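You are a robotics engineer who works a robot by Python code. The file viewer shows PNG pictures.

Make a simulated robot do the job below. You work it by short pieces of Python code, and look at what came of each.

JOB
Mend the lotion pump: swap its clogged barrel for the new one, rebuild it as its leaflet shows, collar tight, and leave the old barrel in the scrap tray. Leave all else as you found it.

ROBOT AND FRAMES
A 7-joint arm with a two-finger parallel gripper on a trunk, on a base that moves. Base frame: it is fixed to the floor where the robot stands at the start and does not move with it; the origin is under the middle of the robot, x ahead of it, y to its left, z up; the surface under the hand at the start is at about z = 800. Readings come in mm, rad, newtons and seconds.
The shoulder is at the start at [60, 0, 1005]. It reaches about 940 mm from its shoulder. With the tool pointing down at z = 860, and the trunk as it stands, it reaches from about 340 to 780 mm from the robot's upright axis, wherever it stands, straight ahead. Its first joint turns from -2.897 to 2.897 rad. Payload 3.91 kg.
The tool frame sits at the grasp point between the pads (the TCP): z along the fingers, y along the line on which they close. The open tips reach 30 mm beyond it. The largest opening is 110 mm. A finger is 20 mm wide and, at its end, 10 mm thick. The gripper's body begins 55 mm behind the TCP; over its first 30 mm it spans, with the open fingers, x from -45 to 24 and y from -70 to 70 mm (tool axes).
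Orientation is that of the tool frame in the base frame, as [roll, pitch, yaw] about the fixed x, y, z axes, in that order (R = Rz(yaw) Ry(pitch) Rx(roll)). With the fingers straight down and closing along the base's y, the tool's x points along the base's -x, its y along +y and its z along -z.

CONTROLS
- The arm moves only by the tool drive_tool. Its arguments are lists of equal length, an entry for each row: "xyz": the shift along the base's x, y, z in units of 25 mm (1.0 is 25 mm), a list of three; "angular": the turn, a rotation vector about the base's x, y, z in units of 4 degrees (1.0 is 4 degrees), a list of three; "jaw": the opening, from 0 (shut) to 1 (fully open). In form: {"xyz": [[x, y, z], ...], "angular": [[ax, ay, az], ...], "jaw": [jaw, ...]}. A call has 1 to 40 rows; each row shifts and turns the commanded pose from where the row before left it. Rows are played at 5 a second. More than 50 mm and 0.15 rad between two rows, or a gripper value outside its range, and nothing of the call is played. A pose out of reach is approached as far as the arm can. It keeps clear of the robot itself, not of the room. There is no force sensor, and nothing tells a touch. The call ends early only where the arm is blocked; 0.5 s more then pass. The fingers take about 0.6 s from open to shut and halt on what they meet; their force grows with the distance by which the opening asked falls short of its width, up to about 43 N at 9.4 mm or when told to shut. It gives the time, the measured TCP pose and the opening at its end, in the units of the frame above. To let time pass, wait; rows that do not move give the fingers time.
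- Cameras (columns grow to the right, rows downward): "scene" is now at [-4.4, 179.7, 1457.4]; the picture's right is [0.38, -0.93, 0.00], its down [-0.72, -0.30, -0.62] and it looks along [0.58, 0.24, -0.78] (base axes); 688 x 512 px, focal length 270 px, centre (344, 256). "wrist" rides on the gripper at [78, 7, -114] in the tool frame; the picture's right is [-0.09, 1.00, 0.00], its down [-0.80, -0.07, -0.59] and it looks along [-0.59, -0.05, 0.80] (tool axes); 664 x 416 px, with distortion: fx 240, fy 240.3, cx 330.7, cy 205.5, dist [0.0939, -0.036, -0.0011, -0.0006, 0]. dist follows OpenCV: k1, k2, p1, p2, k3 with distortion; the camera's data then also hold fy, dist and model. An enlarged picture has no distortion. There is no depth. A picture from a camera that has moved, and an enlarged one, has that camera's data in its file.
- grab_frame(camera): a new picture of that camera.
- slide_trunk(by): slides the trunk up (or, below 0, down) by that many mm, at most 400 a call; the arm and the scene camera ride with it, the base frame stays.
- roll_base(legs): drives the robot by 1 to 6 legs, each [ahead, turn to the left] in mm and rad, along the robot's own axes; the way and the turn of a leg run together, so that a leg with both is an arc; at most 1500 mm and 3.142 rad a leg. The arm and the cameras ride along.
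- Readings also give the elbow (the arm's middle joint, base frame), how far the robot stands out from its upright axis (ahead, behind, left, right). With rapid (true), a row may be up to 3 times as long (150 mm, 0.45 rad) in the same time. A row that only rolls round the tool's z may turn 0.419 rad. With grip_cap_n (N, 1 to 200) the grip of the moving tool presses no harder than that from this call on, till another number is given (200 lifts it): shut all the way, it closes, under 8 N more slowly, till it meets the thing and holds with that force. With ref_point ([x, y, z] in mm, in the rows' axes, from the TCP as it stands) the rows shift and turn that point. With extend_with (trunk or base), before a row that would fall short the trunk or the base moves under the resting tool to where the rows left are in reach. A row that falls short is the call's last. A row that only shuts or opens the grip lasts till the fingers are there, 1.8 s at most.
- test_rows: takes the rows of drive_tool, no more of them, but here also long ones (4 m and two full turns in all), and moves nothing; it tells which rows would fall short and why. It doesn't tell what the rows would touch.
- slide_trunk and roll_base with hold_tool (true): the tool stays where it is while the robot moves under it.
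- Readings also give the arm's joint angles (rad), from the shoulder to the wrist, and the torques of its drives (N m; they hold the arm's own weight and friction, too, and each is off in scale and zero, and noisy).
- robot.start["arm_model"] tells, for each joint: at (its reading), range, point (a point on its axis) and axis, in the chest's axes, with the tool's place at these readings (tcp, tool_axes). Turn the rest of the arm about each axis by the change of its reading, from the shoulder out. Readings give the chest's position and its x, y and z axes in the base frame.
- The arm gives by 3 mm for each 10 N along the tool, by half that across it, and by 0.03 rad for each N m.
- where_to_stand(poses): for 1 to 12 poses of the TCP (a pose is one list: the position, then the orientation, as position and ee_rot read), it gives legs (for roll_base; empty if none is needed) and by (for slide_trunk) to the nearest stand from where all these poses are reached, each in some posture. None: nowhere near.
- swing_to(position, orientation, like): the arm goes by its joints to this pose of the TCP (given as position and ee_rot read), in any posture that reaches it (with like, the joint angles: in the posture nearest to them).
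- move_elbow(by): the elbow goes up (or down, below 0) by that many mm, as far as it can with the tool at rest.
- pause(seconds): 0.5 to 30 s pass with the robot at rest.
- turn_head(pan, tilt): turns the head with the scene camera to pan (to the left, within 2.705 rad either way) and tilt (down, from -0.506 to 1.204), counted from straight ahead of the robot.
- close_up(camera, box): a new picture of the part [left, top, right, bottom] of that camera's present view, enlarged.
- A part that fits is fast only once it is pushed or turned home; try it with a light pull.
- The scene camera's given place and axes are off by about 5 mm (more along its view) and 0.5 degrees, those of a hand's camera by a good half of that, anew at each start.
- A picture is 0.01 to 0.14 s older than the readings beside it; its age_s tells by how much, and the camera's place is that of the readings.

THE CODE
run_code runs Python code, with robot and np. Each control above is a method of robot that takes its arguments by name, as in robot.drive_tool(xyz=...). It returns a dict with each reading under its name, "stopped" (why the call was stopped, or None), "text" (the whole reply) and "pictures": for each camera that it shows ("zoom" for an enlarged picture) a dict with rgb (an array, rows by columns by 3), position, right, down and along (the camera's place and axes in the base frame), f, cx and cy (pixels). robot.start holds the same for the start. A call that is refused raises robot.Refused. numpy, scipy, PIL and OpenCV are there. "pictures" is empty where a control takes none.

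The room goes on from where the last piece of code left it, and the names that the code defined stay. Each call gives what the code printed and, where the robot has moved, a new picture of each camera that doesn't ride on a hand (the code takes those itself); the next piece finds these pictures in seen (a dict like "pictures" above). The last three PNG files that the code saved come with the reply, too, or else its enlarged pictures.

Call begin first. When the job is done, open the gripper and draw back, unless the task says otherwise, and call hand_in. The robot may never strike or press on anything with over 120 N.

Request:
begin()

```text
The code runs in /workdir/runs/start0.
clock: 0.0
position: [391.4, 128.1, 1069.7]
ee_rot: [-3.141, 0.0, 3.141]
grip_width: 109.9
joint angles: [-0.41, -0.044, -0.04, 2.044, -0.002, 1.14, 0.37]
joint torques: [-0.09, -9.33, 0.04, -6.07, -0.05, 0.07, 0.02]
elbow: [80.5, 6.6, 1387.5]
trunk travel left (down, up): [-450.0, 160.0]
robot x, y, heading: [0.2, -0.7, -0.002]
stands out: [443.0, 250.0, 270.0, 258.0]
chest position: [-0.5, 0.6, 1005.2]
chest axes: [[1.0, 0.0, 0.0], [0.0, 1.0, -0.0001], [0.0, 0.0001, 1.0]]
head pan, tilt: [0.387, 0.897]
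at 0 s; pictures: scene
```

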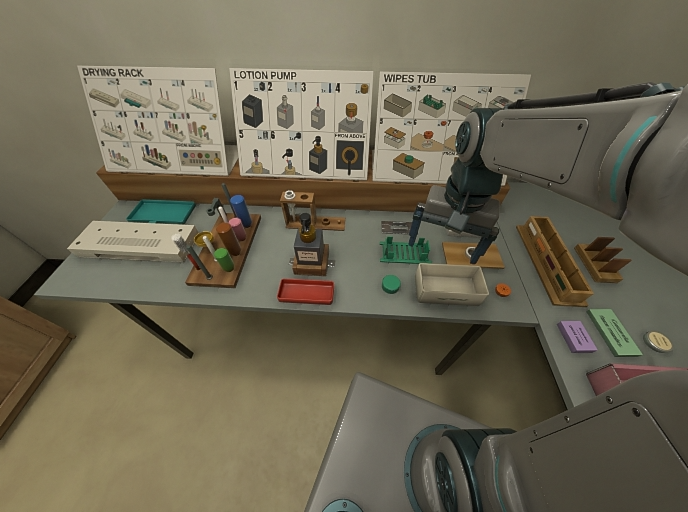

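```python
r=robot.close_up(camera="scene", box=[225,62,380,187])
print(r['text'])
r=robot.close_up(camera="scene", box=[260,180,370,310])
print(r['text'])
print(robot.start.keys())
print(robot.start['arm_model'])
```

```text
4.10 times; it has an f, cx and cy of its own
3.94 times; it has an f, cx and cy of its own
dict_keys(['stopped', 'text', 'clock', 'position', 'ee_rot', 'grip_width', 'joint angles', 'joint torques', 'elbow', 'trunk travel left (down, up)', 'robot x, y, heading', 'stands out', 'chest position', 'chest axes', 'head pan, tilt', 'pictures', 'arm_model'])
{'at': [-0.40945, -0.04311, -0.04084, 2.04448, -0.00192, 1.14022, 0.36931], 'range': [[-2.86234, 2.86234], [-1.46608, 2.05949], [-2.56563, 2.56563], [0.03491, 2.56563], [-2.86234, 2.86234], [-2.00713, 2.00713], [-3.00197, 3.00197]], 'point': [[60.0, -0.1, -159.9], [60.0, -0.1, 0.1], [55.5, -2.1, 114.0], [80.2, 6.9, 381.3], [189.8, 49.3, 368.9], [391.5, 127.4, 269.6], [391.5, 127.4, 199.6]], 'axis': [[0.0, 0.0001, -1.0], [-0.3981, 0.9173, 0.0001], [-0.0396, -0.0173, 0.9991], [-0.3604, 0.9328, 0.0019], [0.8474, 0.3282, -0.4174], [-0.3611, 0.9325, 0.0001], [0.0, 0.0001, -1.0]], 'slides': [False, False, False, False, False, False, False], 'tcp': [391.5, 127.5, 64.6], 'tool_axes': [[-1.0, -0.0001, 0.0], [-0.0001, 1.0, 0.0001], [0.0, 0.0001, -1.0]]}
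at 0 s; pictures: 002_zoom.png, 003_zoom.png
```

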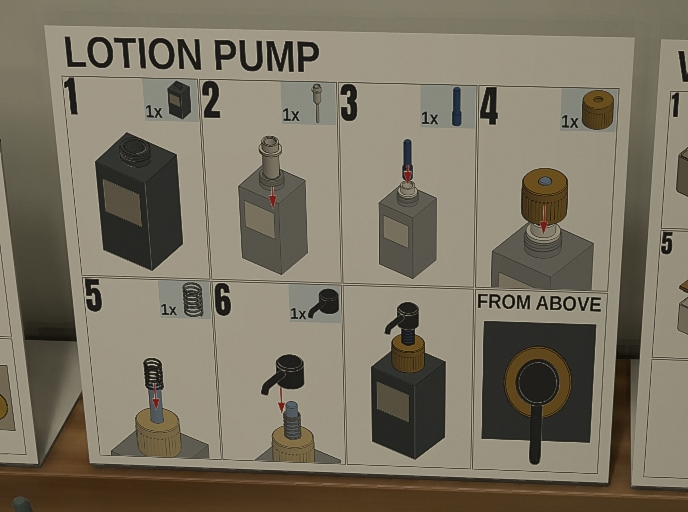

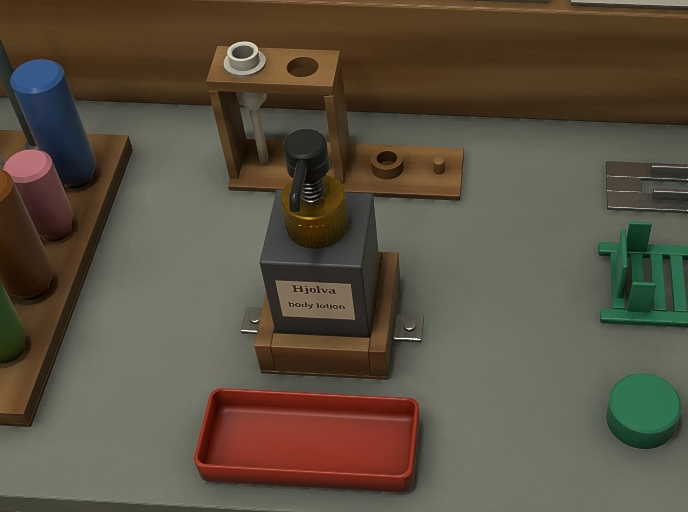

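```python
r=robot.close_up(camera="scene", box=[232,78,372,132])
r=robot.close_up(camera="scene", box=[232,126,372,182])
r=robot.close_up(camera="scene", box=[272,184,352,244])
p=r['pictures']['zoom']
print({k:v for k,v in p.items() if k!='rgb'})
print({k:v for k,v in robot.start['pictures']['scene'].items() if k!='rgb'})
```

```text
{'position': array([  -4.4,  179.7, 1457.4]), 'right': array([ 3.783e-01, -9.257e-01,  1.000e-04]), 'down': array([-0.7232, -0.2956, -0.6242]), 'along': array([ 0.5778,  0.2361, -0.7813]), 'f': 2301.7, 'cx': 617.1, 'cy': 614.4, 'age_s': 0.105}
{'position': array([  -4.4,  179.7, 1457.4]), 'right': array([ 3.783e-01, -9.257e-01,  1.000e-04]), 'down': array([-0.7232, -0.2956, -0.6242]), 'along': array([ 0.5778,  0.2361, -0.7813]), 'f': 269.7, 'cx': 344.0, 'cy': 256.0, 'age_s': 0.105}
at 0 s; pictures: 004_zoom.png, 005_zoom.png, 006_zoom.png
```

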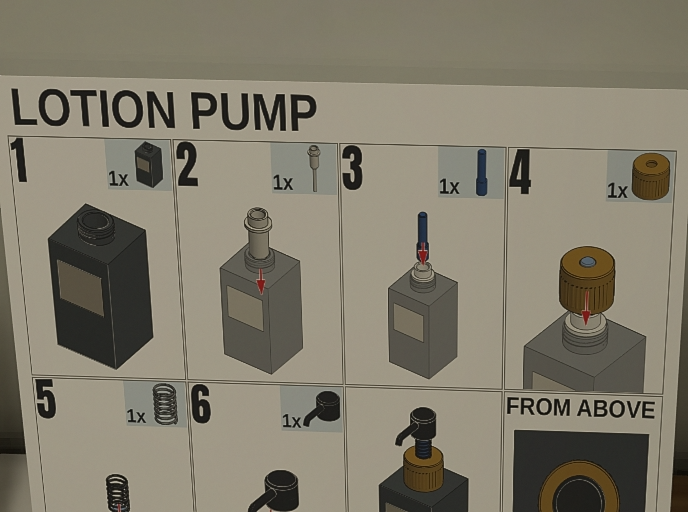

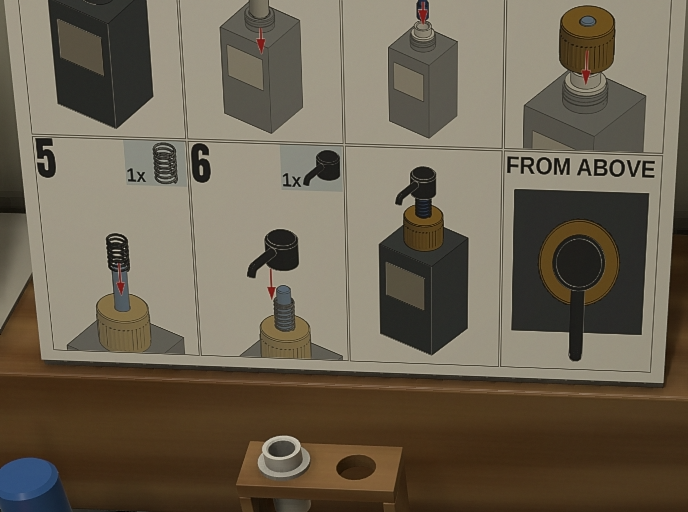

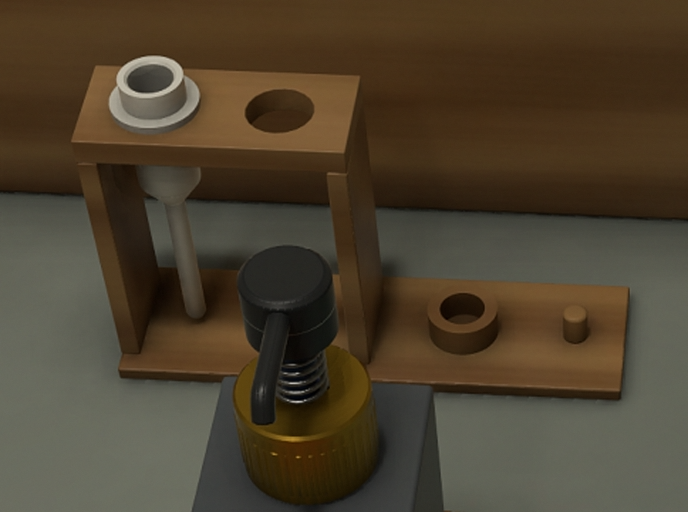

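```python
import numpy as np, cv2
from PIL import Image
from scipy.spatial.transform import Rotation as Rot
np.set_printoptions(precision=2, suppress=True, linewidth=150)
def ray(p,u,v):
    if 'dist' in p and p['dist'] is not None:
        K=np.array([[p['f'],0,p['cx']],[0,p.get('fy',p['f']),p['cy']],[0,0,1.]])
        xy=cv2.undistortPoints(np.array([[[u,v]]],float),K,np.array(p['dist'],float))[0,0]
    else:
        xy=[(u-p['cx'])/p['f'],(v-p['cy'])/p['f']]
    d=np.array(p['along'])+xy[0]*np.array(p['right'])+xy[1]*np.array(p['down'])
    return np.array(p['position'],float), d/np.linalg.norm(d)
def onz(p,u,v,z):
    o,d=ray(p,u,v); return o+d*(z-o[2])/d[2]
def proj(p,X):
    X=np.atleast_2d(np.array(X,float))-p['position']
    c=np.stack([X@p['right'],X@p['down'],X@p['along']],1)
    if 'dist' in p and p['dist'] is not None:
        K=np.array([[p['f'],0,p['cx']],[0,p.get('fy',p['f']),p['cy']],[0,0,1.]])
        return cv2.projectPoints(c,np.zeros(3),np.zeros(3),K,np.array(p['dist'],float))[0][:,0]
    return np.stack([p['cx']+p['f']*c[:,0]/c[:,2],p['cy']+p['f']*c[:,1]/c[:,2]],1)
def tri(rays):
    A=np.zeros((3,3));b=np.zeros(3)
    for o,d in rays:
        M=np.eye(3)-np.outer(d,d);A+=M;b+=M@o
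    X=np.linalg.solve(A,b)
    return X,[float(np.linalg.norm(np.cross(X-o,d))) for o,d in rays]
S0=robot.start['pictures']['scene']
for n,(u,v,z) in dict(edgeL=(35,297,800),edgeR=(535,324,800),tray=(306,292,805),holder_fl=(292,275,800),holder_fr=(326,276,800),head=(308,218,960),rackL=(286,227,806),rackR=(344,230,806),ring=(326,221,815),peg=(339,222,815)).items():
    print(n,onz(S0,u,v,z))
w=robot.grab_frame(camera='wrist')
print(w['text'])
print({k:v for k,v in w['pictures']['wrist'].items() if k!='rgb'})
Image.fromarray(w['pictures']['wrist']['rgb']).save('w.png')
```

```text
edgeL [  21.43 1118.76  800.  ]
edgeR [ 460.22 -166.3   800.  ]
tray [318.52 426.49 805.  ]
holder_fl [357.17 493.35 800.  ]
holder_fr [391.92 398.91 800.  ]
head [446.97 467.59 960.  ]
rackL [519.32 605.6  806.  ]
rackR [580.51 418.71 806.  ]
ring [588.56 488.14 815.  ]
peg [600.83 445.33 815.  ]
taken
{'position': array([ 313.3,  134.6, 1182.6]), 'right': array([0.09, 1.  , 0.  ]), 'down': array([ 0.8 , -0.07,  0.59]), 'along': array([ 0.59, -0.05, -0.8 ]), 'f': 240.0, 'cx': 330.7, 'cy': 205.5, 'fy': 240.3, 'dist': array([ 0.09, -0.04, -0.  , -0.  ,  0.  ]), 'model': 'radial', 'age_s': 0.091}
at 0 s; pictures: w.png
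```

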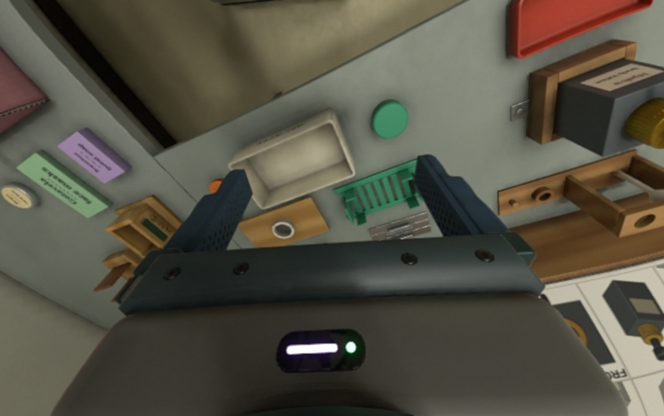

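```python
for n,(u,v,z) in dict(legL=(190,356,0),legR=(438,373,0),legLtop=(115,305,770),legRtop=(482,326,770),b2=(570,410,800),cab=(72,337,0)).items():
    print(n,onz(S0,u,v,z))
r=robot.turn_head(pan=1.2,tilt=1.2)
print(r['text'])
Image.fromarray(robot.grab_frame(camera='scene')['pictures']['scene']['rgb']).save('a.png')
r=robot.turn_head(pan=-1.2,tilt=1.2)
Image.fromarray(robot.grab_frame(camera='scene')['pictures']['scene']['rgb']).save('b.png')
r=robot.turn_head(pan=0.6,tilt=0.9)
```

```text
legL [ 130.34 1122.34    0.  ]
legR [ 544.06 -117.83    0.  ]
legLtop [ 91.78 923.65 770.  ]
legRtop [420.95 -49.33 770.  ]
b2 [ 274.05 -229.66  800.  ]
cab [ -35.88 1805.64    0.  ]
clock: 1.5
position: [391.4, 128.1, 1069.7]
ee_rot: [-3.141, 0.0, 3.141]
grip_width: 109.9
joint angles: [-0.41, -0.044, -0.04, 2.044, -0.002, 1.14, 0.37]
joint torques: [-0.06, -9.42, -0.14, -6.01, -0.03, 0.06, 0.01]
elbow: [80.5, 6.6, 1387.5]
trunk travel left (down, up): [-450.0, 160.0]
robot x, y, heading: [0.2, -0.7, -0.002]
stands out: [443.0, 250.0, 259.0, 258.0]
chest position: [-0.5, 0.6, 1005.2]
chest axes: [[1.0, 0.0, 0.0], [0.0, 1.0, -0.0001], [0.0, 0.0001, 1.0]]
head pan, tilt: [1.199, 1.199]
at 6 s; pictures: scene, a.png, b.png
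```

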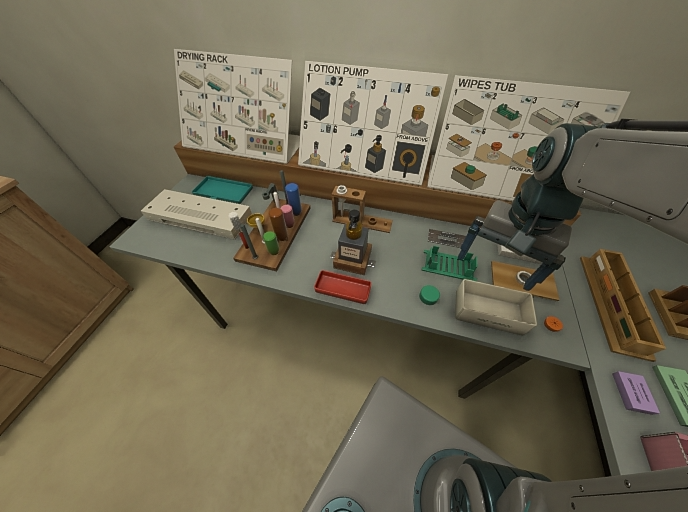

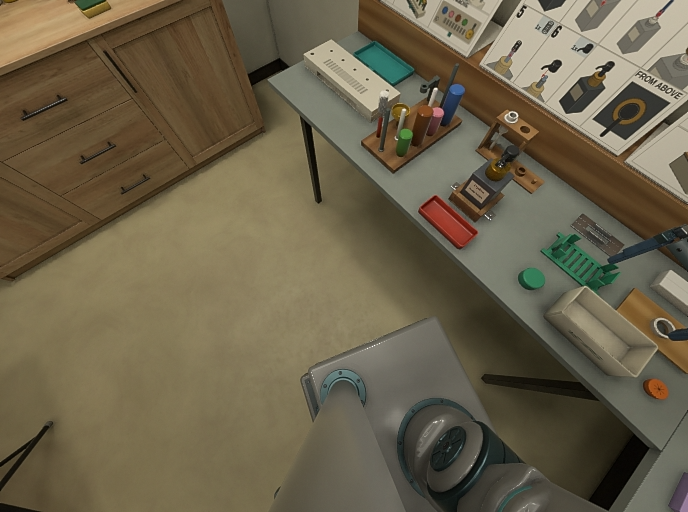

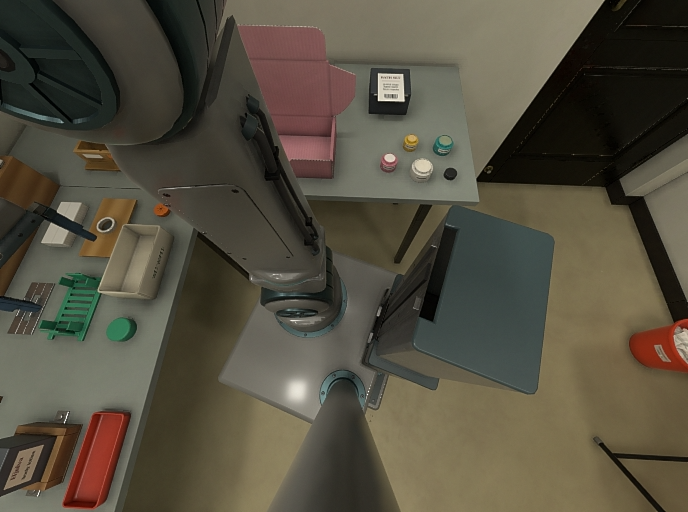

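```python
r=robot.turn_head(pan=-1.2,tilt=1.2)
Pb=robot.grab_frame(camera='scene')['pictures']['scene']
print(Pb['position'])
for z in (700,750,780,800):
    print(z,'ring',onz(Pb,311,302,z),'cornerFL',onz(Pb,219,378,z),'cornerBR',onz(Pb,402,278,z))
for z in (900,1000,1100,1150,1200):
    print(z,[onz(Pb,u,v,z)[:2] for u,v in [(452,206),(555,236),(538,393),(413,346)]])
print('bench end',onz(Pb,478,203,800), onz(Pb,200,196,800), onz(Pb,123,511,800))
Image.fromarray(Pb['rgb']).save('b.png')
r=robot.turn_head(pan=2.6,tilt=1.0)
Pc=robot.grab_frame(camera='scene')['pictures']['scene']
Image.fromarray(Pc['rgb']).save('c.png')
r=robot.turn_head(pan=0.6,tilt=0.9)
```

```text
[ -55.7   96.8 1436.8]
700 ring [ 83.74 -11.21 700.  ] cornerFL [220.26 246.66 700.  ] cornerBR [-129.41 -168.    700.  ]
750 ring [ 74.28  -3.88 750.  ] cornerFL [201.54 236.49 750.  ] cornerBR [-124.41 -150.03  750.  ]
780 ring [ 68.6    0.52 780.  ] cornerFL [190.3  230.39 780.  ] cornerBR [-121.41 -139.25  780.  ]
800 ring [ 64.82   3.45 800.  ] cornerFL [182.81 226.32 800.  ] cornerBR [-119.41 -132.06  800.  ]
900 [array([-166.56, -303.49]), array([-395.06, -310.67]), array([-397.35,   20.56]), array([-167.62,   24.7 ])]
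1000 [array([-145.91, -228.92]), array([-331.84, -234.76]), array([-333.71,   34.76]), array([-146.77,   38.13])]
1100 [array([-125.26, -154.35]), array([-268.62, -158.85]), array([-270.06,   48.97]), array([-125.92,   51.56])]
1150 [array([-114.93, -117.06]), array([-237.01, -120.9 ]), array([-238.24,   56.07]), array([-115.5 ,   58.28])]
1200 [array([-104.61,  -79.78]), array([-205.4 ,  -82.95]), array([-206.41,   63.17]), array([-105.07,   64.99])]
bench end [-251.52 -413.36  800.  ] [ 471.45 -155.62  800.  ] [231.59 486.56 800.  ]
at 14 s; pictures: scene, b.png, c.png
```

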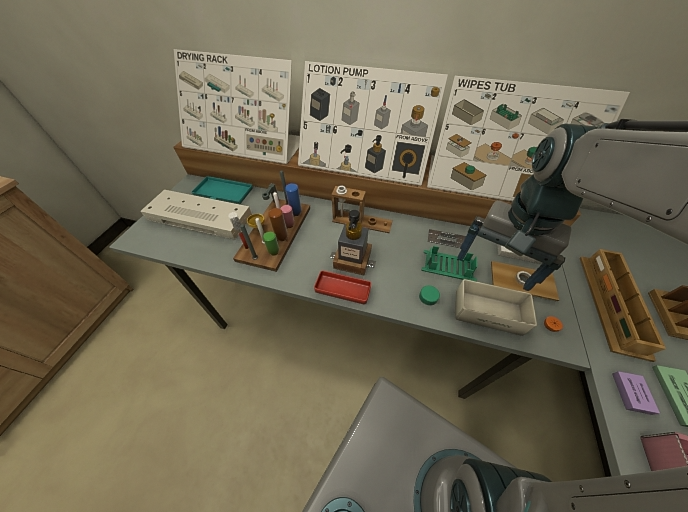

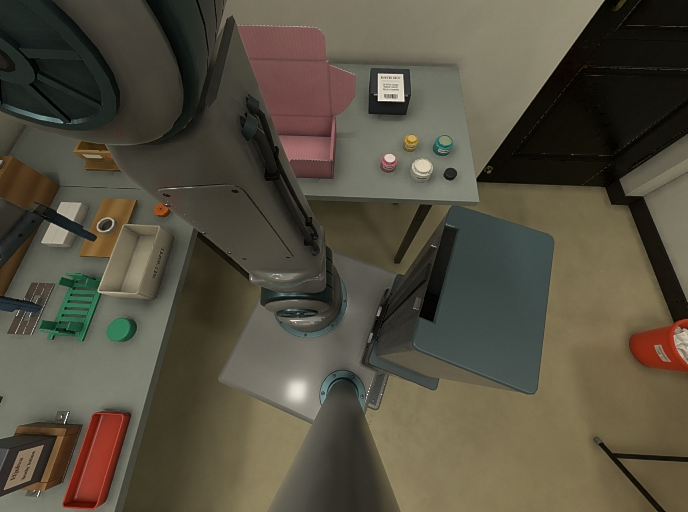

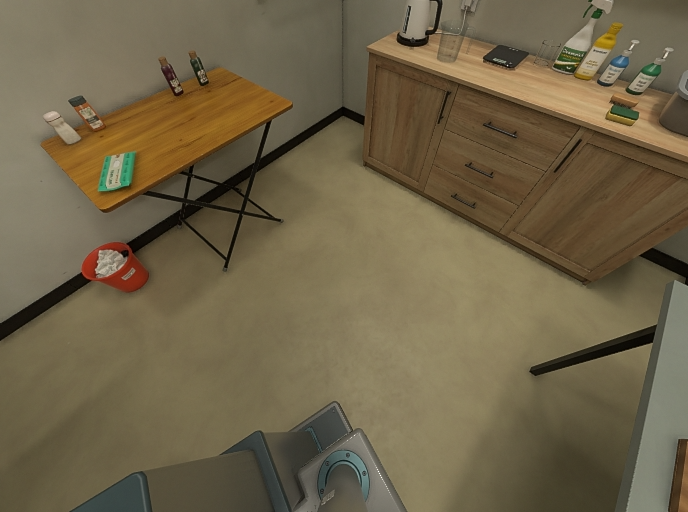

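```python
print(onz(Pb,398,262,0))
r=robot.drive_tool(xyz=[[0,0,1]]*3,angular=[[0,0,0]]*3,jaw=[1]*3)
print(r['text'])
r=robot.roll_base(legs=[[0,0.95],[60,0],[0,0.95]])
print(r['text'])
r=robot.turn_head(pan=-0.8,tilt=1.0)
```

```text
[-150.91 -501.9     0.  ]
clock: 15.5
position: [392.4, 127.5, 1143.9]
ee_rot: [-3.141, 0.0, 3.141]
grip_width: 109.9
joint angles: [-0.403, -0.084, -0.035, 1.866, -0.003, 1.358, 0.368]
joint torques: [-0.13, -8.68, -0.01, -6.21, -0.07, -0.02, 0.01]
elbow: [66.4, -0.1, 1390.5]
joints allow a turn about the tool's z of: [2.618, -3.316]
trunk travel left (down, up): [-450.0, 160.0]
robot x, y, heading: [0.2, -0.7, -0.002]
stands out: [443.0, 250.0, 279.0, 258.0]
chest position: [-0.4, 0.7, 1005.2]
chest axes: [[1.0, 0.0, -0.0001], [0.0, 1.0, -0.0002], [0.0001, 0.0002, 1.0]]
head pan, tilt: [0.599, 0.901]
clock: 21.5
position: [-217.0, 376.5, 1144.2]
ee_rot: [-3.141, 0.001, -1.228]
grip_width: 109.9
joint angles: [-0.403, -0.084, -0.035, 1.868, -0.003, 1.358, 0.37]
joint torques: [0.09, -9.18, -0.03, -6.34, 0.01, 0.03, -0.01]
elbow: [11.7, 107.1, 1386.6]
trunk travel left (down, up): [-450.0, 160.0]
robot x, y, heading: [30.7, 48.9, 1.916]
stands out: [442.0, 259.0, 279.0, 258.0]
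chest position: [33.8, 50.7, 1005.5]
chest axes: [[-0.3354, 0.9421, 0.0001], [-0.9421, -0.3354, 0.0], [0.0, -0.0001, 1.0]]
head pan, tilt: [0.599, 0.901]
at 23 s; pictures: scene
```

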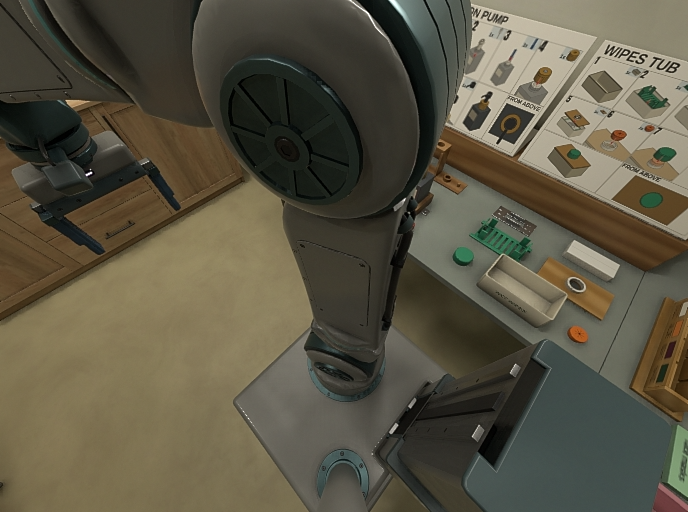

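```python
r=robot.roll_base(legs=[[200,0],[0,-1.587]])
print(r['text'])
r=robot.turn_head(pan=-0.1,tilt=0.85)
```

```text
clock: 28.9
position: [307.9, 472.7, 1145.0]
ee_rot: [3.14, 0.001, -2.861]
grip_width: 109.9
joint angles: [-0.403, -0.084, -0.035, 1.868, -0.003, 1.36, 0.368]
joint torques: [-0.42, -9.0, 0.3, -6.48, -0.13, 0.09, 0.05]
elbow: [27.7, 259.5, 1386.7]
trunk travel left (down, up): [-450.0, 160.0]
robot x, y, heading: [-31.3, 242.3, 0.281]
stands out: [442.0, 250.0, 258.0, 258.0]
chest position: [-34.3, 241.6, 1004.8]
chest axes: [[0.961, 0.2766, 0.0001], [-0.2766, 0.961, -0.0001], [-0.0001, 0.0001, 1.0]]
head pan, tilt: [-0.799, 1.0]
at 30 s; pictures: scene
```

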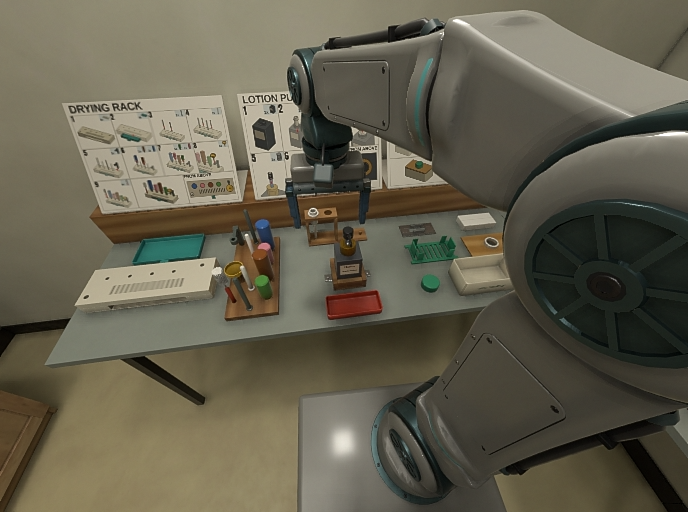

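```python
A0=0.329
def Rz(a): return Rot.from_euler('z',a).as_matrix()
RB=Rz(A0)
def toB(X): return np.array(X,float)@RB
def frB(X): return RB@np.array(X,float)
last={'r':r}
def upd(r):
    if 'position' in r: last['r']=r
    return r
def pos(): return np.array(last['r']['position'],float)
def rot(): return Rot.from_euler('xyz',last['r']['ee_rot']).as_matrix()
RDOWN=np.diag([-1.,1,-1])
def ori(yaw=0,tilt=0,roll=0):
    # yaw about vertical rel. to the bench normal; tilt>0 : fingers point forward
    return Rz(A0+yaw)@Rot.from_euler('y',-tilt).as_matrix()@Rot.from_euler('x',roll).as_matrix()@RDOWN
def yawnow():
    R=RB.T@rot(); return np.arctan2(-R[0,1],R[1,1])
def st(tag=''):
    r=last['r']
    R=RB.T@rot()
    print(tag,'B',toB(pos()),'yaw %.3f'%yawnow(),'zax',np.round(R[:,2],3).tolist(),'w',r['grip_width'],'stop',r['stopped'],'t',r['clock'])
def cam(c='wrist'):
    return robot.grab_frame(camera=c)['pictures'][c]
def zoom(c,box):
    return robot.close_up(camera=c,box=[int(round(b)) for b in box])['pictures']['zoom']
def save(p,name,flip=False):
    a=p['rgb'] if isinstance(p,dict) else p
    Image.fromarray(np.ascontiguousarray(a[::-1,::-1] if flip else a)).save(name)
W=cam(); save(W,'w.png')
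print(r['text'])
z1=zoom('scene',[295,200,395,325]); save(z1,'z1.png')
st()
```

```text
clock: 30.4
position: [308.0, 472.7, 1145.0]
ee_rot: [3.14, 0.001, -2.861]
grip_width: 109.9
joint angles: [-0.403, -0.084, -0.035, 1.868, -0.003, 1.358, 0.368]
joint torques: [-0.01, -9.0, 0.06, -6.37, -0.06, 0.08, 0.01]
elbow: [27.7, 259.5, 1386.7]
trunk travel left (down, up): [-450.0, 160.0]
robot x, y, heading: [-31.3, 242.3, 0.281]
stands out: [442.0, 250.0, 258.0, 258.0]
chest position: [-34.2, 241.6, 1004.8]
chest axes: [[0.961, 0.2767, 0.0], [-0.2767, 0.961, -0.0001], [0.0, 0.0001, 1.0]]
head pan, tilt: [-0.098, 0.852]
 B [ 444.21  347.83 1145.  ] yaw -0.048 zax [0.001, 0.002, -1.0] w 109.9 stop None t 30.4
at 30 s; pictures: w.png, z1.png
```

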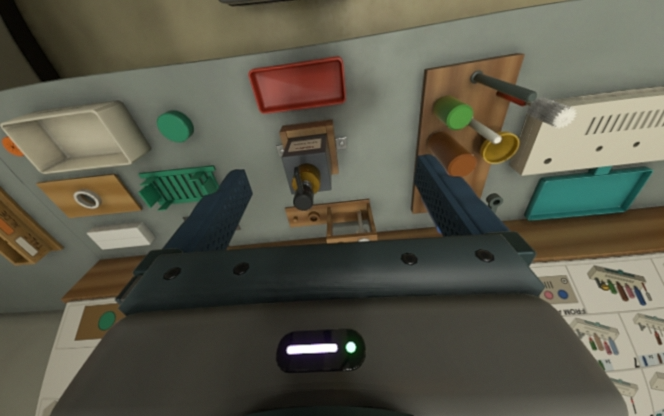

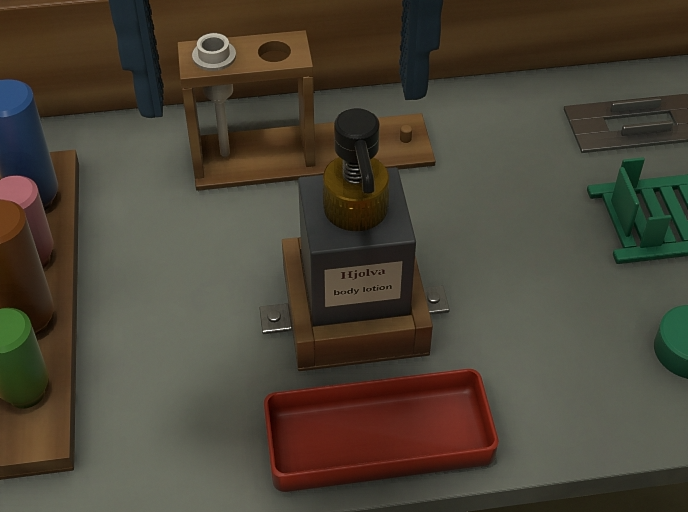

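```python
def flip(p):
    q=dict(p); h,w=p['rgb'].shape[:2]
    q['rgb']=np.ascontiguousarray(p['rgb'][::-1,::-1]); q['right']=-np.array(p['right']); q['down']=-np.array(p['down'])
    q['cx']=w-1-p['cx']; q['cy']=h-1-p['cy']; return q
def wz(box):
    return flip(zoom('wrist',box))
z2=wz([230,110,410,250]); save(z2,'z2.png')
print({k:v for k,v in z2.items() if k!='rgb'}, z2['rgb'].shape)
z3=wz([230,40,380,134]); save(z3,'z3.png')
```

```text
{'position': array([ 229.8,  456.8, 1258.2]), 'right': array([ 0.19, -0.98, -0.  ]), 'down': array([-0.79, -0.15, -0.59]), 'along': array([ 0.58,  0.11, -0.8 ]), 'f': 720.3, 'cx': 300.2, 'cy': 132.0, 'age_s': 0.116} (415, 664, 3)
at 30 s; pictures: z2.png, z3.png
```

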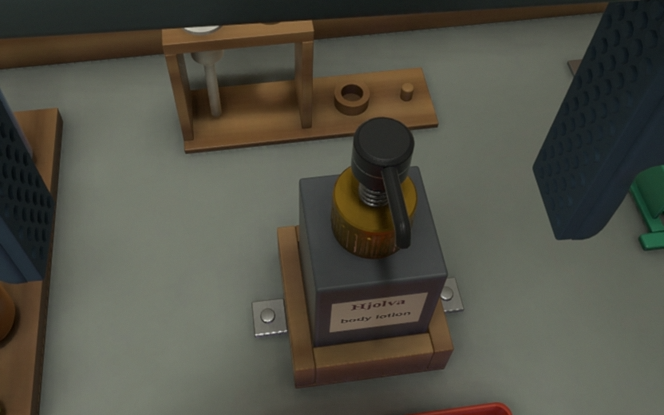

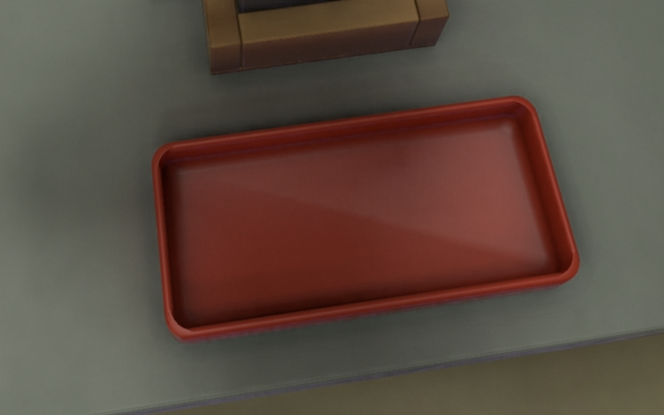

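```python
def T(*obs):
    X,e=tri([ray(p,u,v) for p,u,v in obs]); return toB(X),np.round(e,1)
def Z(p,u,v,z): return toB(onz(p,u,v,z))
print('head top',T((z1,357,125),(z2,384,141)))
print('peg top',T((z1,405,130),(z2,407,88)))
print('screwL',T((z1,274,316),(z2,268,316)))
print('screwR',T((z1,434,298),(z2,447,294)))
print('bottle FL',T((z1,310,250),(z2,315,289)),'FR',T((z1,415,240),(z2,447,275)))
print('rack FL',Z(z2,186,151,800),'FR',Z(z2,438,127,800))
print('ring',Z(z2,352,93,818))
print('tray',[Z(z3,u,v,818) for u,v in [(152,148),(532,95),(582,278),(172,341)]])
def rows_to(P0,R0,P1,R1,step=20,astep=0.12,nmin=1):
    d=P1-P0; rv=Rot.from_matrix(R1@R0.T).as_rotvec()
    n=int(max(nmin,np.ceil(np.linalg.norm(d)/step-1e-6),np.ceil(np.linalg.norm(rv)/astep-1e-6)))
    return [(d/n/25).tolist()]*n,[(np.degrees(rv)/n/4).tolist()]*n
J={'jaw':1.0}
def drive(xyz,ang,jaw=None,**k):
    if jaw is not None: J['jaw']=jaw
    r=None
    for i in range(0,len(xyz),40):
        r=upd(robot.drive_tool(xyz=xyz[i:i+40],angular=ang[i:i+40],jaw=[J['jaw']]*len(xyz[i:i+40]),**k))
        if r['stopped']: print('STOPPED',r['stopped']); break
    return r
def go(PB=None,R=None,step=20,astep=0.12,fix=1,tol=0.25,**k):
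    P1=pos() if PB is None else frB(PB); R1=rot() if R is None else R
    r=drive(*rows_to(pos(),rot(),P1,R1,step,astep),**k)
    for i in range(fix):
        if r['stopped']: break
        if np.linalg.norm(pos()-P1)<tol and np.linalg.norm(Rot.from_matrix(R1@rot().T).as_rotvec())<0.003: break
        r=drive(*rows_to(pos(),rot(),P1,R1,step,astep))
    return r
def rel(dB=(0,0,0),dyaw=0,n=None,step=10,astep=0.2,**k):
    d=frB(dB)
    if n is None: n=int(max(1,np.ceil(np.linalg.norm(d)/step),np.ceil(abs(dyaw)/astep)))
    return drive([(d/n/25).tolist()]*n,[[0,0,np.degrees(dyaw)/n/4]]*n,**k)
def grip(w,n=1,**k):
    return drive([[0,0,0]]*n,[[0,0,0]]*n,jaw=float(np.clip(w/110,0,1)),**k)
```

```text
head top (array([553.76, 295.2 , 984.6 ]), array([2.5, 2.5]))
peg top (array([719.66, 225.82, 814.72]), array([2.7, 2.7]))
screwL (array([555.34, 356.16, 793.45]), array([1.9, 1.9]))
screwR (array([551.07, 234.61, 799.44]), array([2.4, 2.4]))
bottle FL (array([519.28, 331.28, 908.67]), array([1.9, 1.9])) FR (array([515.61, 262.38, 912.06]), array([1.9, 1.9]))
rack FL [694.25 402.71 800.  ] FR [690.33 203.27 800.  ]
ring [719.6  268.42 818.  ]
tray [array([473.36, 369.52, 818.  ]), array([472.72, 218.54, 818.  ]), array([408.11, 220.33, 818.  ]), array([408.73, 368.94, 818.  ])]
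at 30 s; pictures: none, as the robot has not moved
```

```python
r=go([554,295,1100],ori(0),step=25); st()
r=go([554,295,1055],ori(0),step=15); st(); print(r['text'])
def wat(XB,half,c='wrist'):
    p=cam(c); u,v=proj(p,frB(XB))[0]; h,w=p['rgb'].shape[:2]
    hw=half; hh=half*h/w
    u=np.clip(u,hw,w-hw); v=np.clip(v,hh,h-hh)
    z=zoom(c,[u-hw,v-hh,u+hw,v+hh])
    return flip(z) if c=='wrist' else z
W=cam(); save(W,'w.png',True)
z4=wat([554,295,965],90); save(z4,'z4.png')
```

```text
B [ 554.39  296.69 1100.3 ] yaw -0.001 zax [-0.001, -0.001, -1.0] w 109.9 stop None t 32.7
 B [ 555.84  295.35 1054.9 ] yaw -0.001 zax [0.001, -0.001, -1.0] w 109.9 stop None t 34.4
clock: 34.4
position: [430.6, 459.1, 1054.9]
ee_rot: [-3.141, 0.001, -2.814]
grip_width: 109.9
joint angles: [-0.279, 0.216, -0.12, 1.773, 0.03, 1.152, 0.101]
joint torques: [0.42, -14.08, -0.26, -6.11, -0.02, 0.16, 0.0]
elbow: [125.5, 317.0, 1369.0]
joints allow a turn about the tool's z of: [2.967, -3.142]
trunk travel left (down, up): [-450.0, 160.0]
robot x, y, heading: [-31.3, 242.3, 0.281]
stands out: [553.0, 250.0, 258.0, 258.0]
chest position: [-34.1, 241.7, 1004.8]
chest axes: [[0.961, 0.2767, -0.0002], [-0.2767, 0.961, -0.0001], [0.0001, 0.0002, 1.0]]
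head pan, tilt: [-0.098, 0.852]
at 34 s; pictures: scene, w.png, z4.png
```

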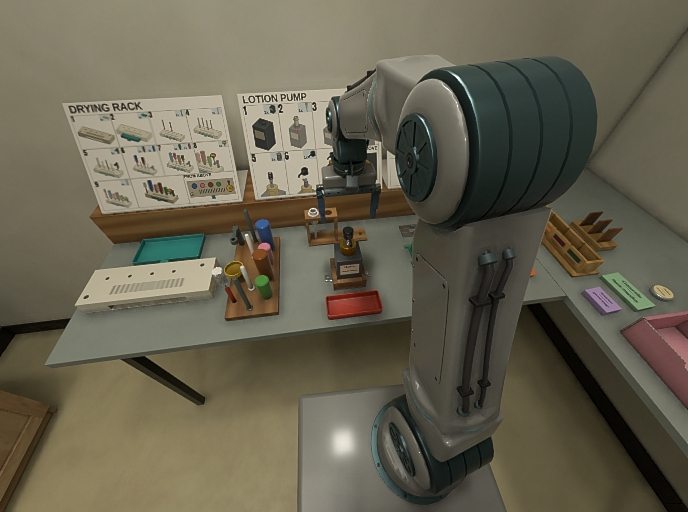

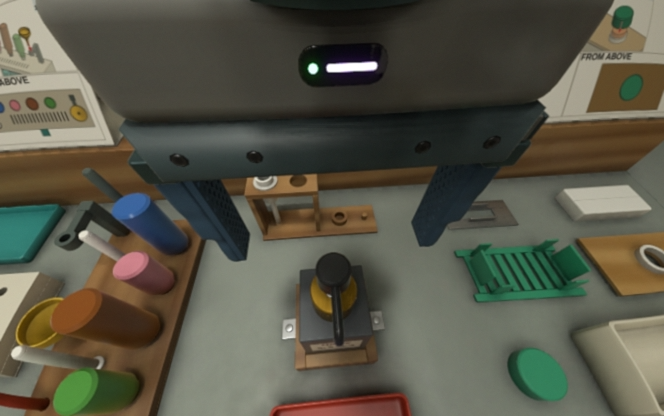

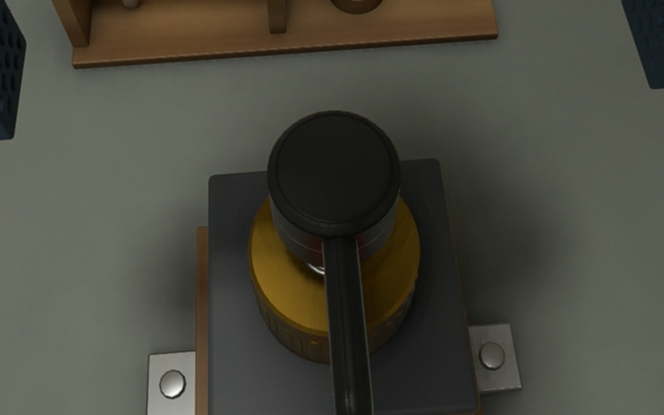

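```python
for d in [(0,0,0),(0,0,0),(-1,0,0),(-1,0,0),(-1,0,0),(1,0,0),(1,0,0),(0.3,0,0),(0.3,0,0),(0,1,0),(0,1,0),(0,-1,0),(0,-1,0),(0,0,1),(0,0,1),(0,0,-1),(0,0,-1)]:
    rel(d); st(str(d))
```

```text
(0, 0, 0) B [ 555.59  295.23 1054.8 ] yaw -0.001 zax [-0.001, -0.001, -1.0] w 109.9 stop None t 34.7
(0, 0, 0) B [ 555.49  295.26 1054.8 ] yaw -0.001 zax [-0.001, -0.001, -1.0] w 109.9 stop None t 35.0
(-1, 0, 0) B [ 553.56  295.18 1055.4 ] yaw -0.001 zax [-0.001, -0.001, -1.0] w 109.9 stop None t 35.5
(-1, 0, 0) B [ 553.22  295.72 1055.5 ] yaw -0.001 zax [0.001, -0.001, -1.0] w 109.9 stop None t 35.9
(-1, 0, 0) B [ 551.79  295.25 1056.2 ] yaw -0.001 zax [0.001, -0.001, -1.0] w 109.9 stop None t 36.3
(1, 0, 0) B [ 551.92  295.32 1056.1 ] yaw -0.001 zax [0.001, -0.001, -1.0] w 109.9 stop None t 36.5
(1, 0, 0) B [ 552.08  295.79 1054.2 ] yaw -0.001 zax [-0.001, -0.001, -1.0] w 109.9 stop None t 37.0
(0.3, 0, 0) B [ 552.27  295.72 1054.2 ] yaw -0.001 zax [-0.001, -0.001, -1.0] w 109.9 stop None t 37.3
(0.3, 0, 0) B [ 554.61  296.09 1054.  ] yaw -0.001 zax [-0.001, -0.001, -1.0] w 109.9 stop None t 37.8
(0, 1, 0) B [ 554.48  296.03 1054.1 ] yaw -0.001 zax [-0.001, -0.001, -1.0] w 109.9 stop None t 38.0
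(0, 1, 0) B [ 553.29  297.17 1055.4 ] yaw -0.001 zax [0.001, -0.001, -1.0] w 109.9 stop None t 38.6
(0, -1, 0) B [ 553.21  295.4  1055.3 ] yaw -0.001 zax [-0.001, -0.001, -1.0] w 109.9 stop None t 39.0
(0, -1, 0) B [ 552.36  295.06 1055.  ] yaw -0.001 zax [-0.001, -0.001, -1.0] w 109.9 stop None t 39.5
(0, 0, 1) B [ 552.36  295.06 1055.  ] yaw -0.001 zax [-0.001, -0.001, -1.0] w 109.9 stop None t 39.7
(0, 0, 1) B [ 553.22  296.35 1055.8 ] yaw -0.001 zax [0.001, -0.001, -1.0] w 109.9 stop None t 40.1
(0, 0, -1) B [ 554.64  295.55 1054.5 ] yaw -0.001 zax [-0.001, -0.001, -1.0] w 109.9 stop None t 40.7
(0, 0, -1) B [ 555.42  294.44 1054.3 ] yaw -0.001 zax [-0.001, -0.001, -1.0] w 109.9 stop None t 41.3
at 41 s; pictures: scene
```

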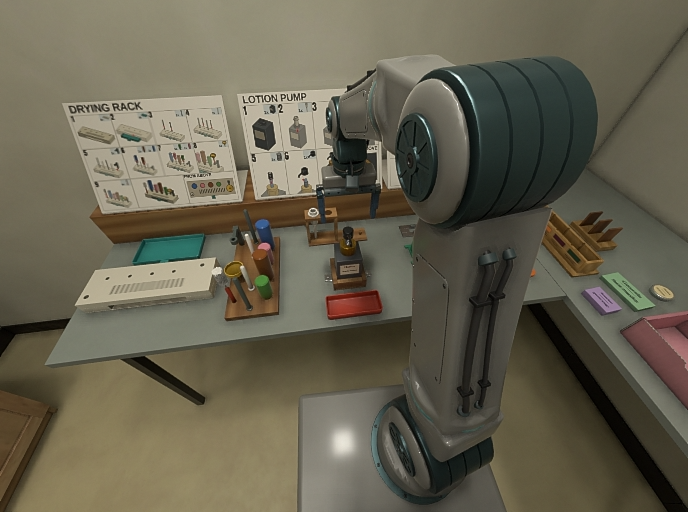

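```python
BOX=[270,95,390,170]
def gray(p): return cv2.cvtColor(p['rgb'],cv2.COLOR_RGB2GRAY).astype(np.float32)
def match(g0,g1,box):
    l,t,r_,b=box; m=cv2.matchTemplate(g1,g0[t:b,l:r_],cv2.TM_CCOEFF_NORMED)
    _,mv,_,(x,y)=cv2.minMaxLoc(m)
    def sub(a,b,c): return 0.5*(a-c)/(a-2*b+c)
    dx=sub(m[y,x-1],m[y,x],m[y,x+1]) if 0<x<m.shape[1]-1 else 0; dy=sub(m[y-1,x],m[y,x],m[y+1,x]) if 0<y<m.shape[0]-1 else 0
    return np.array([x+dx-l,y+dy-t]),mv
p0=wz(BOX); g0=gray(p0); save(p0,'p0.png')
u,v=proj(p0,frB([554,295,985]))[0]; print(u,v,p0['f'])
tb=[int(u-120),int(v-120),int(u+120),int(v+60)]
c=np.zeros(3);P0=toB(pos())
for d in [(0,0,0),(-1,0,0),(-1,0,0),(-1,0,0),(1,0,0),(1,0,0),(0.3,0,0),(0.3,0,0),(0.4,0,0),(0,1,0),(0,1,0),(0,-0.5,0),(0,-0.5,0),(0,-1,0),(0,0,5),(0,0,-5),(10,0,0),(-10,0,0),(-10,0,0),(10,0,0)]:
    rel(d); c+=d; p=wz(BOX); s,mv=match(g0,gray(p),tb)
    print(c,'read',toB(pos())-P0,'cam',toB(p['position'])-toB(p0['position']),'pix',s,'~mm',np.array([s[1],s[0]])*198/p0['f'])
```

```text
327.9671047349585 131.04116310120355 1338.2
[0. 0. 0.] read [-0.13 -0.06  0.1 ] cam [-0.13 -0.06  0.1 ] pix [-0.51  0.94] ~mm [ 0.14 -0.08]
[-1.  0.  0.] read [-2.47 -0.11  1.1 ] cam [-2.35 -0.99 -1.5 ] pix [ -6.44 -11.  ] ~mm [-1.63 -0.95]
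[-2.  0.  0.] read [-3.73  0.22  0.2 ] cam [-2.18 -0.21 -0.2 ] pix [ -4.66 -11.  ] ~mm [-1.63 -0.69]
[-3.  0.  0.] read [-3.35  0.72  0.3 ] cam [-4.59 -1.07 -1.  ] pix [ -8.67 -11.  ] ~mm [-1.63 -1.28]
[-2.  0.  0.] read [-2.47 -0.42 -0.2 ] cam [-1.85 -1.69 -2.5 ] pix [ -5.64 -11.  ] ~mm [-1.63 -0.83]
[-1.  0.  0.] read [-2.31  0.36  0.8 ] cam [-1.14 -0.88 -1.4 ] pix [ -5.08 -11.  ] ~mm [-1.63 -0.75]
[-0.7  0.   0. ] read [-1.04  0.36  1.1 ] cam [-0.84 -2.14 -0.5 ] pix [-3.63 -6.36] ~mm [-0.94 -0.54]
[-0.4  0.   0. ] read [-1.17  0.29  1.2 ] cam [-0.96 -2.21 -0.4 ] pix [-4.27 -5.87] ~mm [-0.87 -0.63]
[0. 0. 0.] read [-0.78  0.8   1.3 ] cam [ 0.15 -1.11 -0.2 ] pix [-3.62 -0.24] ~mm [-0.04 -0.54]
[0. 1. 0.] read [-2.71  1.98  0.2 ] cam [-0.69  0.76 -0.8 ] pix [ 2.42 -4.92] ~mm [-0.73  0.36]
[0. 2. 0.] read [-0.83  2.82  0.4 ] cam [-1.25  1.91 -0.1 ] pix [10.2 -5.5] ~mm [-0.81  1.51]
[0.  1.5 0. ] read [-0.87  2.73  0.5 ] cam [-1.28  1.81  0.  ] pix [12.03 -5.17] ~mm [-0.77  1.78]
[0. 1. 0.] read [-1.13  1.34  1.6 ] cam [-0.28  0.73 -0.2 ] pix [ 7.48 -2.64] ~mm [-0.39  1.11]
[0. 0. 0.] read [-2.26  1.72  1.8 ] cam [-1.05 -1.54  0.1 ] pix [-0.02 -2.47] ~mm [-0.36 -0.  ]
[0. 0. 5.] read [-1.63  1.72  6.  ] cam [-1.74  0.49  5.2 ] pix [-0.27 12.55] ~mm [ 1.86 -0.04]
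[0. 0. 0.] read [-1.14  0.07  0.5 ] cam [-0.42 -1.23  0.3 ] pix [-4.65  1.82] ~mm [ 0.27 -0.69]
[10.  0.  0.] read [9.68 0.18 1.4 ] cam [ 8.78 -0.89  0.4 ] pix [ 2.62 64.64] ~mm [9.56 0.39]
[0. 0. 0.] read [-1.02 -0.5   0.2 ] cam [-0.29 -0.85 -1.  ] pix [-10.74  -2.91] ~mm [-0.43 -1.59]
[-10.   0.   0.] read [-10.39   1.44   0.4 ] cam [-10.15  -0.34  -1.5 ] pix [-46.6 -11. ] ~mm [-1.63 -6.9 ]
[0. 0. 0.] read [-0.59  1.05  0.8 ] cam [-0.61 -0.85 -1.5 ] pix [-1.15 -8.15] ~mm [-1.21 -0.17]
at 51 s; pictures: scene, p0.png
```

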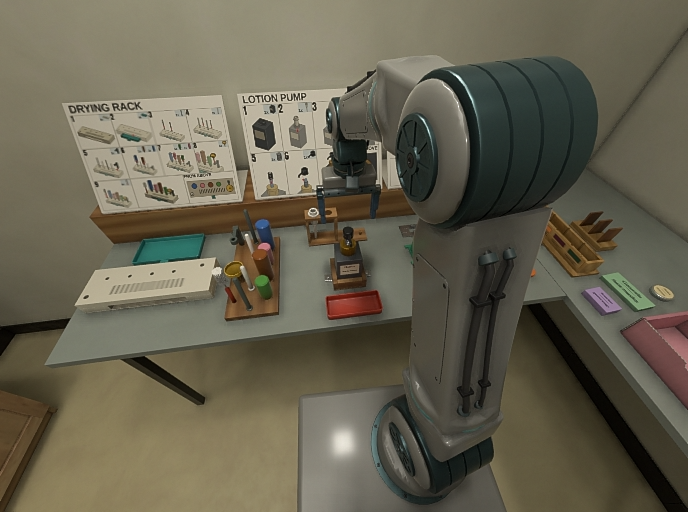

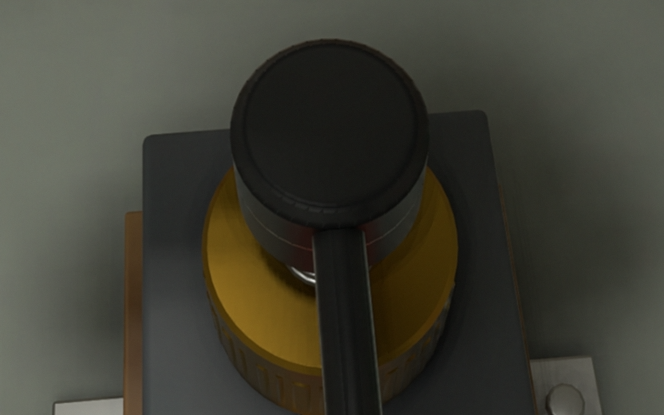

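```python
import time
t=time.time(); p=cam(); print(time.time()-t)
t=time.time(); p=zoom('wrist',[166,0,498,208]); print(time.time()-t); print({k:(np.round(v,4).tolist() if k not in('model',) else v) for k,v in p.items() if k!='rgb'},p['rgb'].shape)
save(p,'p.png')
p=cam(); print({k:(np.round(v,4).tolist() if k not in('model',) else v) for k,v in p.items() if k!='rgb'},p['rgb'].shape)
print(last['r']['position'],last['r']['ee_rot'],last['r']['joint angles'])
Rc=np.stack([p['right'],p['down'],p['along']],1)
print(np.round(rot().T@Rc,4).tolist(), rot().T@(p['position']-pos()))
import os; print(os.cpu_count(), cv2.__version__, hasattr(cv2,'SIFT_create'))
```

```text
1.662341594696045
1.1889562606811523
{'position': [353.2, 438.6, 1167.3], 'right': [-0.2401, 0.9708, 0.0012], 'down': [0.7814, 0.1926, 0.5935], 'along': [0.5759, 0.1435, -0.8048], 'f': 496.6, 'cx': 329.0, 'cy': 407.2, 'age_s': 0.114} (415, 664, 3)
{'position': [353.2, 438.6, 1167.3], 'right': [-0.2401, 0.9708, 0.0012], 'down': [0.7814, 0.1926, 0.5935], 'along': [0.5759, 0.1435, -0.8048], 'f': 240.0, 'cx': 330.7, 'cy': 205.5, 'fy': 240.3, 'dist': [0.0939, -0.036, -0.0011, -0.0006, 0.0], 'model': 'radial', 'age_s': 0.114} (416, 664, 3)
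[429.6, 458.9, 1055.1] [-3.141, -0.001, -2.814] [-0.276, 0.216, -0.117, 1.777, 0.028, 1.148, 0.103]
[[-0.085, -0.8012, -0.5923], [0.9964, -0.0694, -0.049], [-0.0019, -0.5943, 0.8042]] [  78.98    5.3  -112.12]
2 4.12.0 True
at 51 s; pictures: p.png
```

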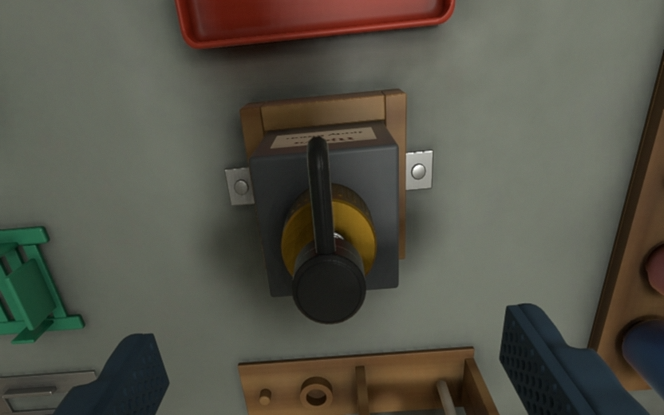

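```python
CMD={'P':frB([554.5,295.1,1055.0]),'R':ori(0)}
LOG=[]
def drive(xyz,ang,jaw=None,**k):
    if jaw is not None: J['jaw']=jaw
    r=None
    for i in range(0,len(xyz),40):
        r=upd(robot.drive_tool(xyz=xyz[i:i+40],angular=ang[i:i+40],jaw=[J['jaw']]*len(xyz[i:i+40]),**k))
        if r['stopped']:
            print('STOPPED',r['stopped']); CMD['P']=pos(); CMD['R']=rot(); break
        for d,a in zip(xyz[i:i+40],ang[i:i+40]):
            CMD['P']=CMD['P']+25*np.array(d); CMD['R']=Rot.from_rotvec(np.radians(4*np.array(a,float))).as_matrix()@CMD['R']
    LOG.append((toB(CMD['P']),toB(pos()-CMD['P']),RB.T@Rot.from_matrix(rot()@CMD['R'].T).as_rotvec(),r['joint torques'],r['joint angles'],r['grip_width']))
    return r
def go(PB=None,R=None,step=20,astep=0.12,**k):
    P1=CMD['P'] if PB is None else frB(PB); R1=CMD['R'] if R is None else R
    return drive(*rows_to(CMD['P'],CMD['R'],P1,R1,step,astep),**k)
def cyaw():
    R=RB.T@CMD['R']; return np.arctan2(-R[0,1],R[1,1])
def st(tag=''):
    r=last['r']; l=LOG[-1]
    print(tag,'cmd',l[0],'yaw %.3f'%cyaw(),'err',l[1],'rerr(mrad)',np.round(l[2]*1000).astype(int),'w',r['grip_width'],'tq',r['joint torques'],r['stopped'] or '')
def snap(boxes):
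    ps=[zoom('wrist',b) for b in boxes]
    return dict(pics=ps,P=pos(),R=rot(),cP=CMD['P'].copy(),cR=CMD['R'].copy())
TILES=[[166,0,498,208],[0,20,300,208],[364,20,664,208]]
V=[]
def view():
    rel((0,0,0),n=2); V.append(snap(TILES)); st()
view()
for k in range(6):
    rel(dyaw=0.4,astep=0.14); view()
save(V[-1]['pics'][0],'p.png')
print(last['r']['text'])
```

```text
cmd [ 554.5  295.1 1055. ] yaw 0.000 err [-0.12  0.32  0.4 ] rerr(mrad) [-1  1 -1] w 109.9 tq [-0.14, -15.1, -0.13, -5.92, -0.08, 0.05, 0.01] 
 cmd [ 554.5  295.1 1055. ] yaw 0.400 err [ 0.58  0.19 -2.3 ] rerr(mrad) [2 0 4] w 109.9 tq [0.0, -14.44, -0.15, -6.28, -0.08, 0.07, 0.04] 
 cmd [ 554.5  295.1 1055. ] yaw 0.800 err [-0.65  0.61  0.3 ] rerr(mrad) [0 0 8] w 109.9 tq [-0.27, -14.52, -0.09, -6.13, -0.07, 0.05, 0.07] 
 cmd [ 554.5  295.1 1055. ] yaw 1.200 err [ 0.45 -0.19 -0.2 ] rerr(mrad) [-1  1  5] w 109.9 tq [-0.17, -14.6, 0.06, -6.2, -0.1, 0.07, 0.05] 
 cmd [ 554.5  295.1 1055. ] yaw 1.600 err [ 0.98 -1.74  0.7 ] rerr(mrad) [-2  2  3] w 109.9 tq [-0.12, -14.53, 0.22, -6.12, -0.09, 0.05, 0.07] 
 cmd [ 554.5  295.1 1055. ] yaw 2.000 err [ 0.99  0.16 -0.5 ] rerr(mrad) [0 3 4] w 109.9 tq [-0.1, -14.53, 0.34, -5.99, -0.1, 0.04, 0.08] 
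 cmd [ 554.5  295.1 1055. ] yaw 2.400 err [ 0.39 -0.37 -0.5 ] rerr(mrad) [2 4 3] w 109.9 tq [-0.04, -14.67, 0.27, -6.29, -0.1, 0.04, 0.05] 
clock: 61.3
position: [429.9, 458.2, 1054.5]
ee_rot: [3.14, 0.004, -0.41]
grip_width: 109.9
joint angles: [-0.017, 0.22, 0.187, 1.775, -0.044, 1.154, -2.234]
joint torques: [-0.04, -14.67, 0.27, -6.29, -0.1, 0.04, 0.05]
elbow: [130.7, 298.7, 1368.9]
joints allow a turn about the tool's z of: [5.411, -0.873]
trunk travel left (down, up): [-450.0, 160.0]
robot x, y, heading: [-31.3, 242.3, 0.281]
stands out: [587.0, 250.0, 258.0, 258.0]
chest position: [-34.2, 241.6, 1004.8]
chest axes: [[0.961, 0.2767, 0.0], [-0.2767, 0.961, -0.0001], [0.0, 0.0001, 1.0]]
head pan, tilt: [-0.098, 0.852]
at 61 s; pictures: scene, p.png
```

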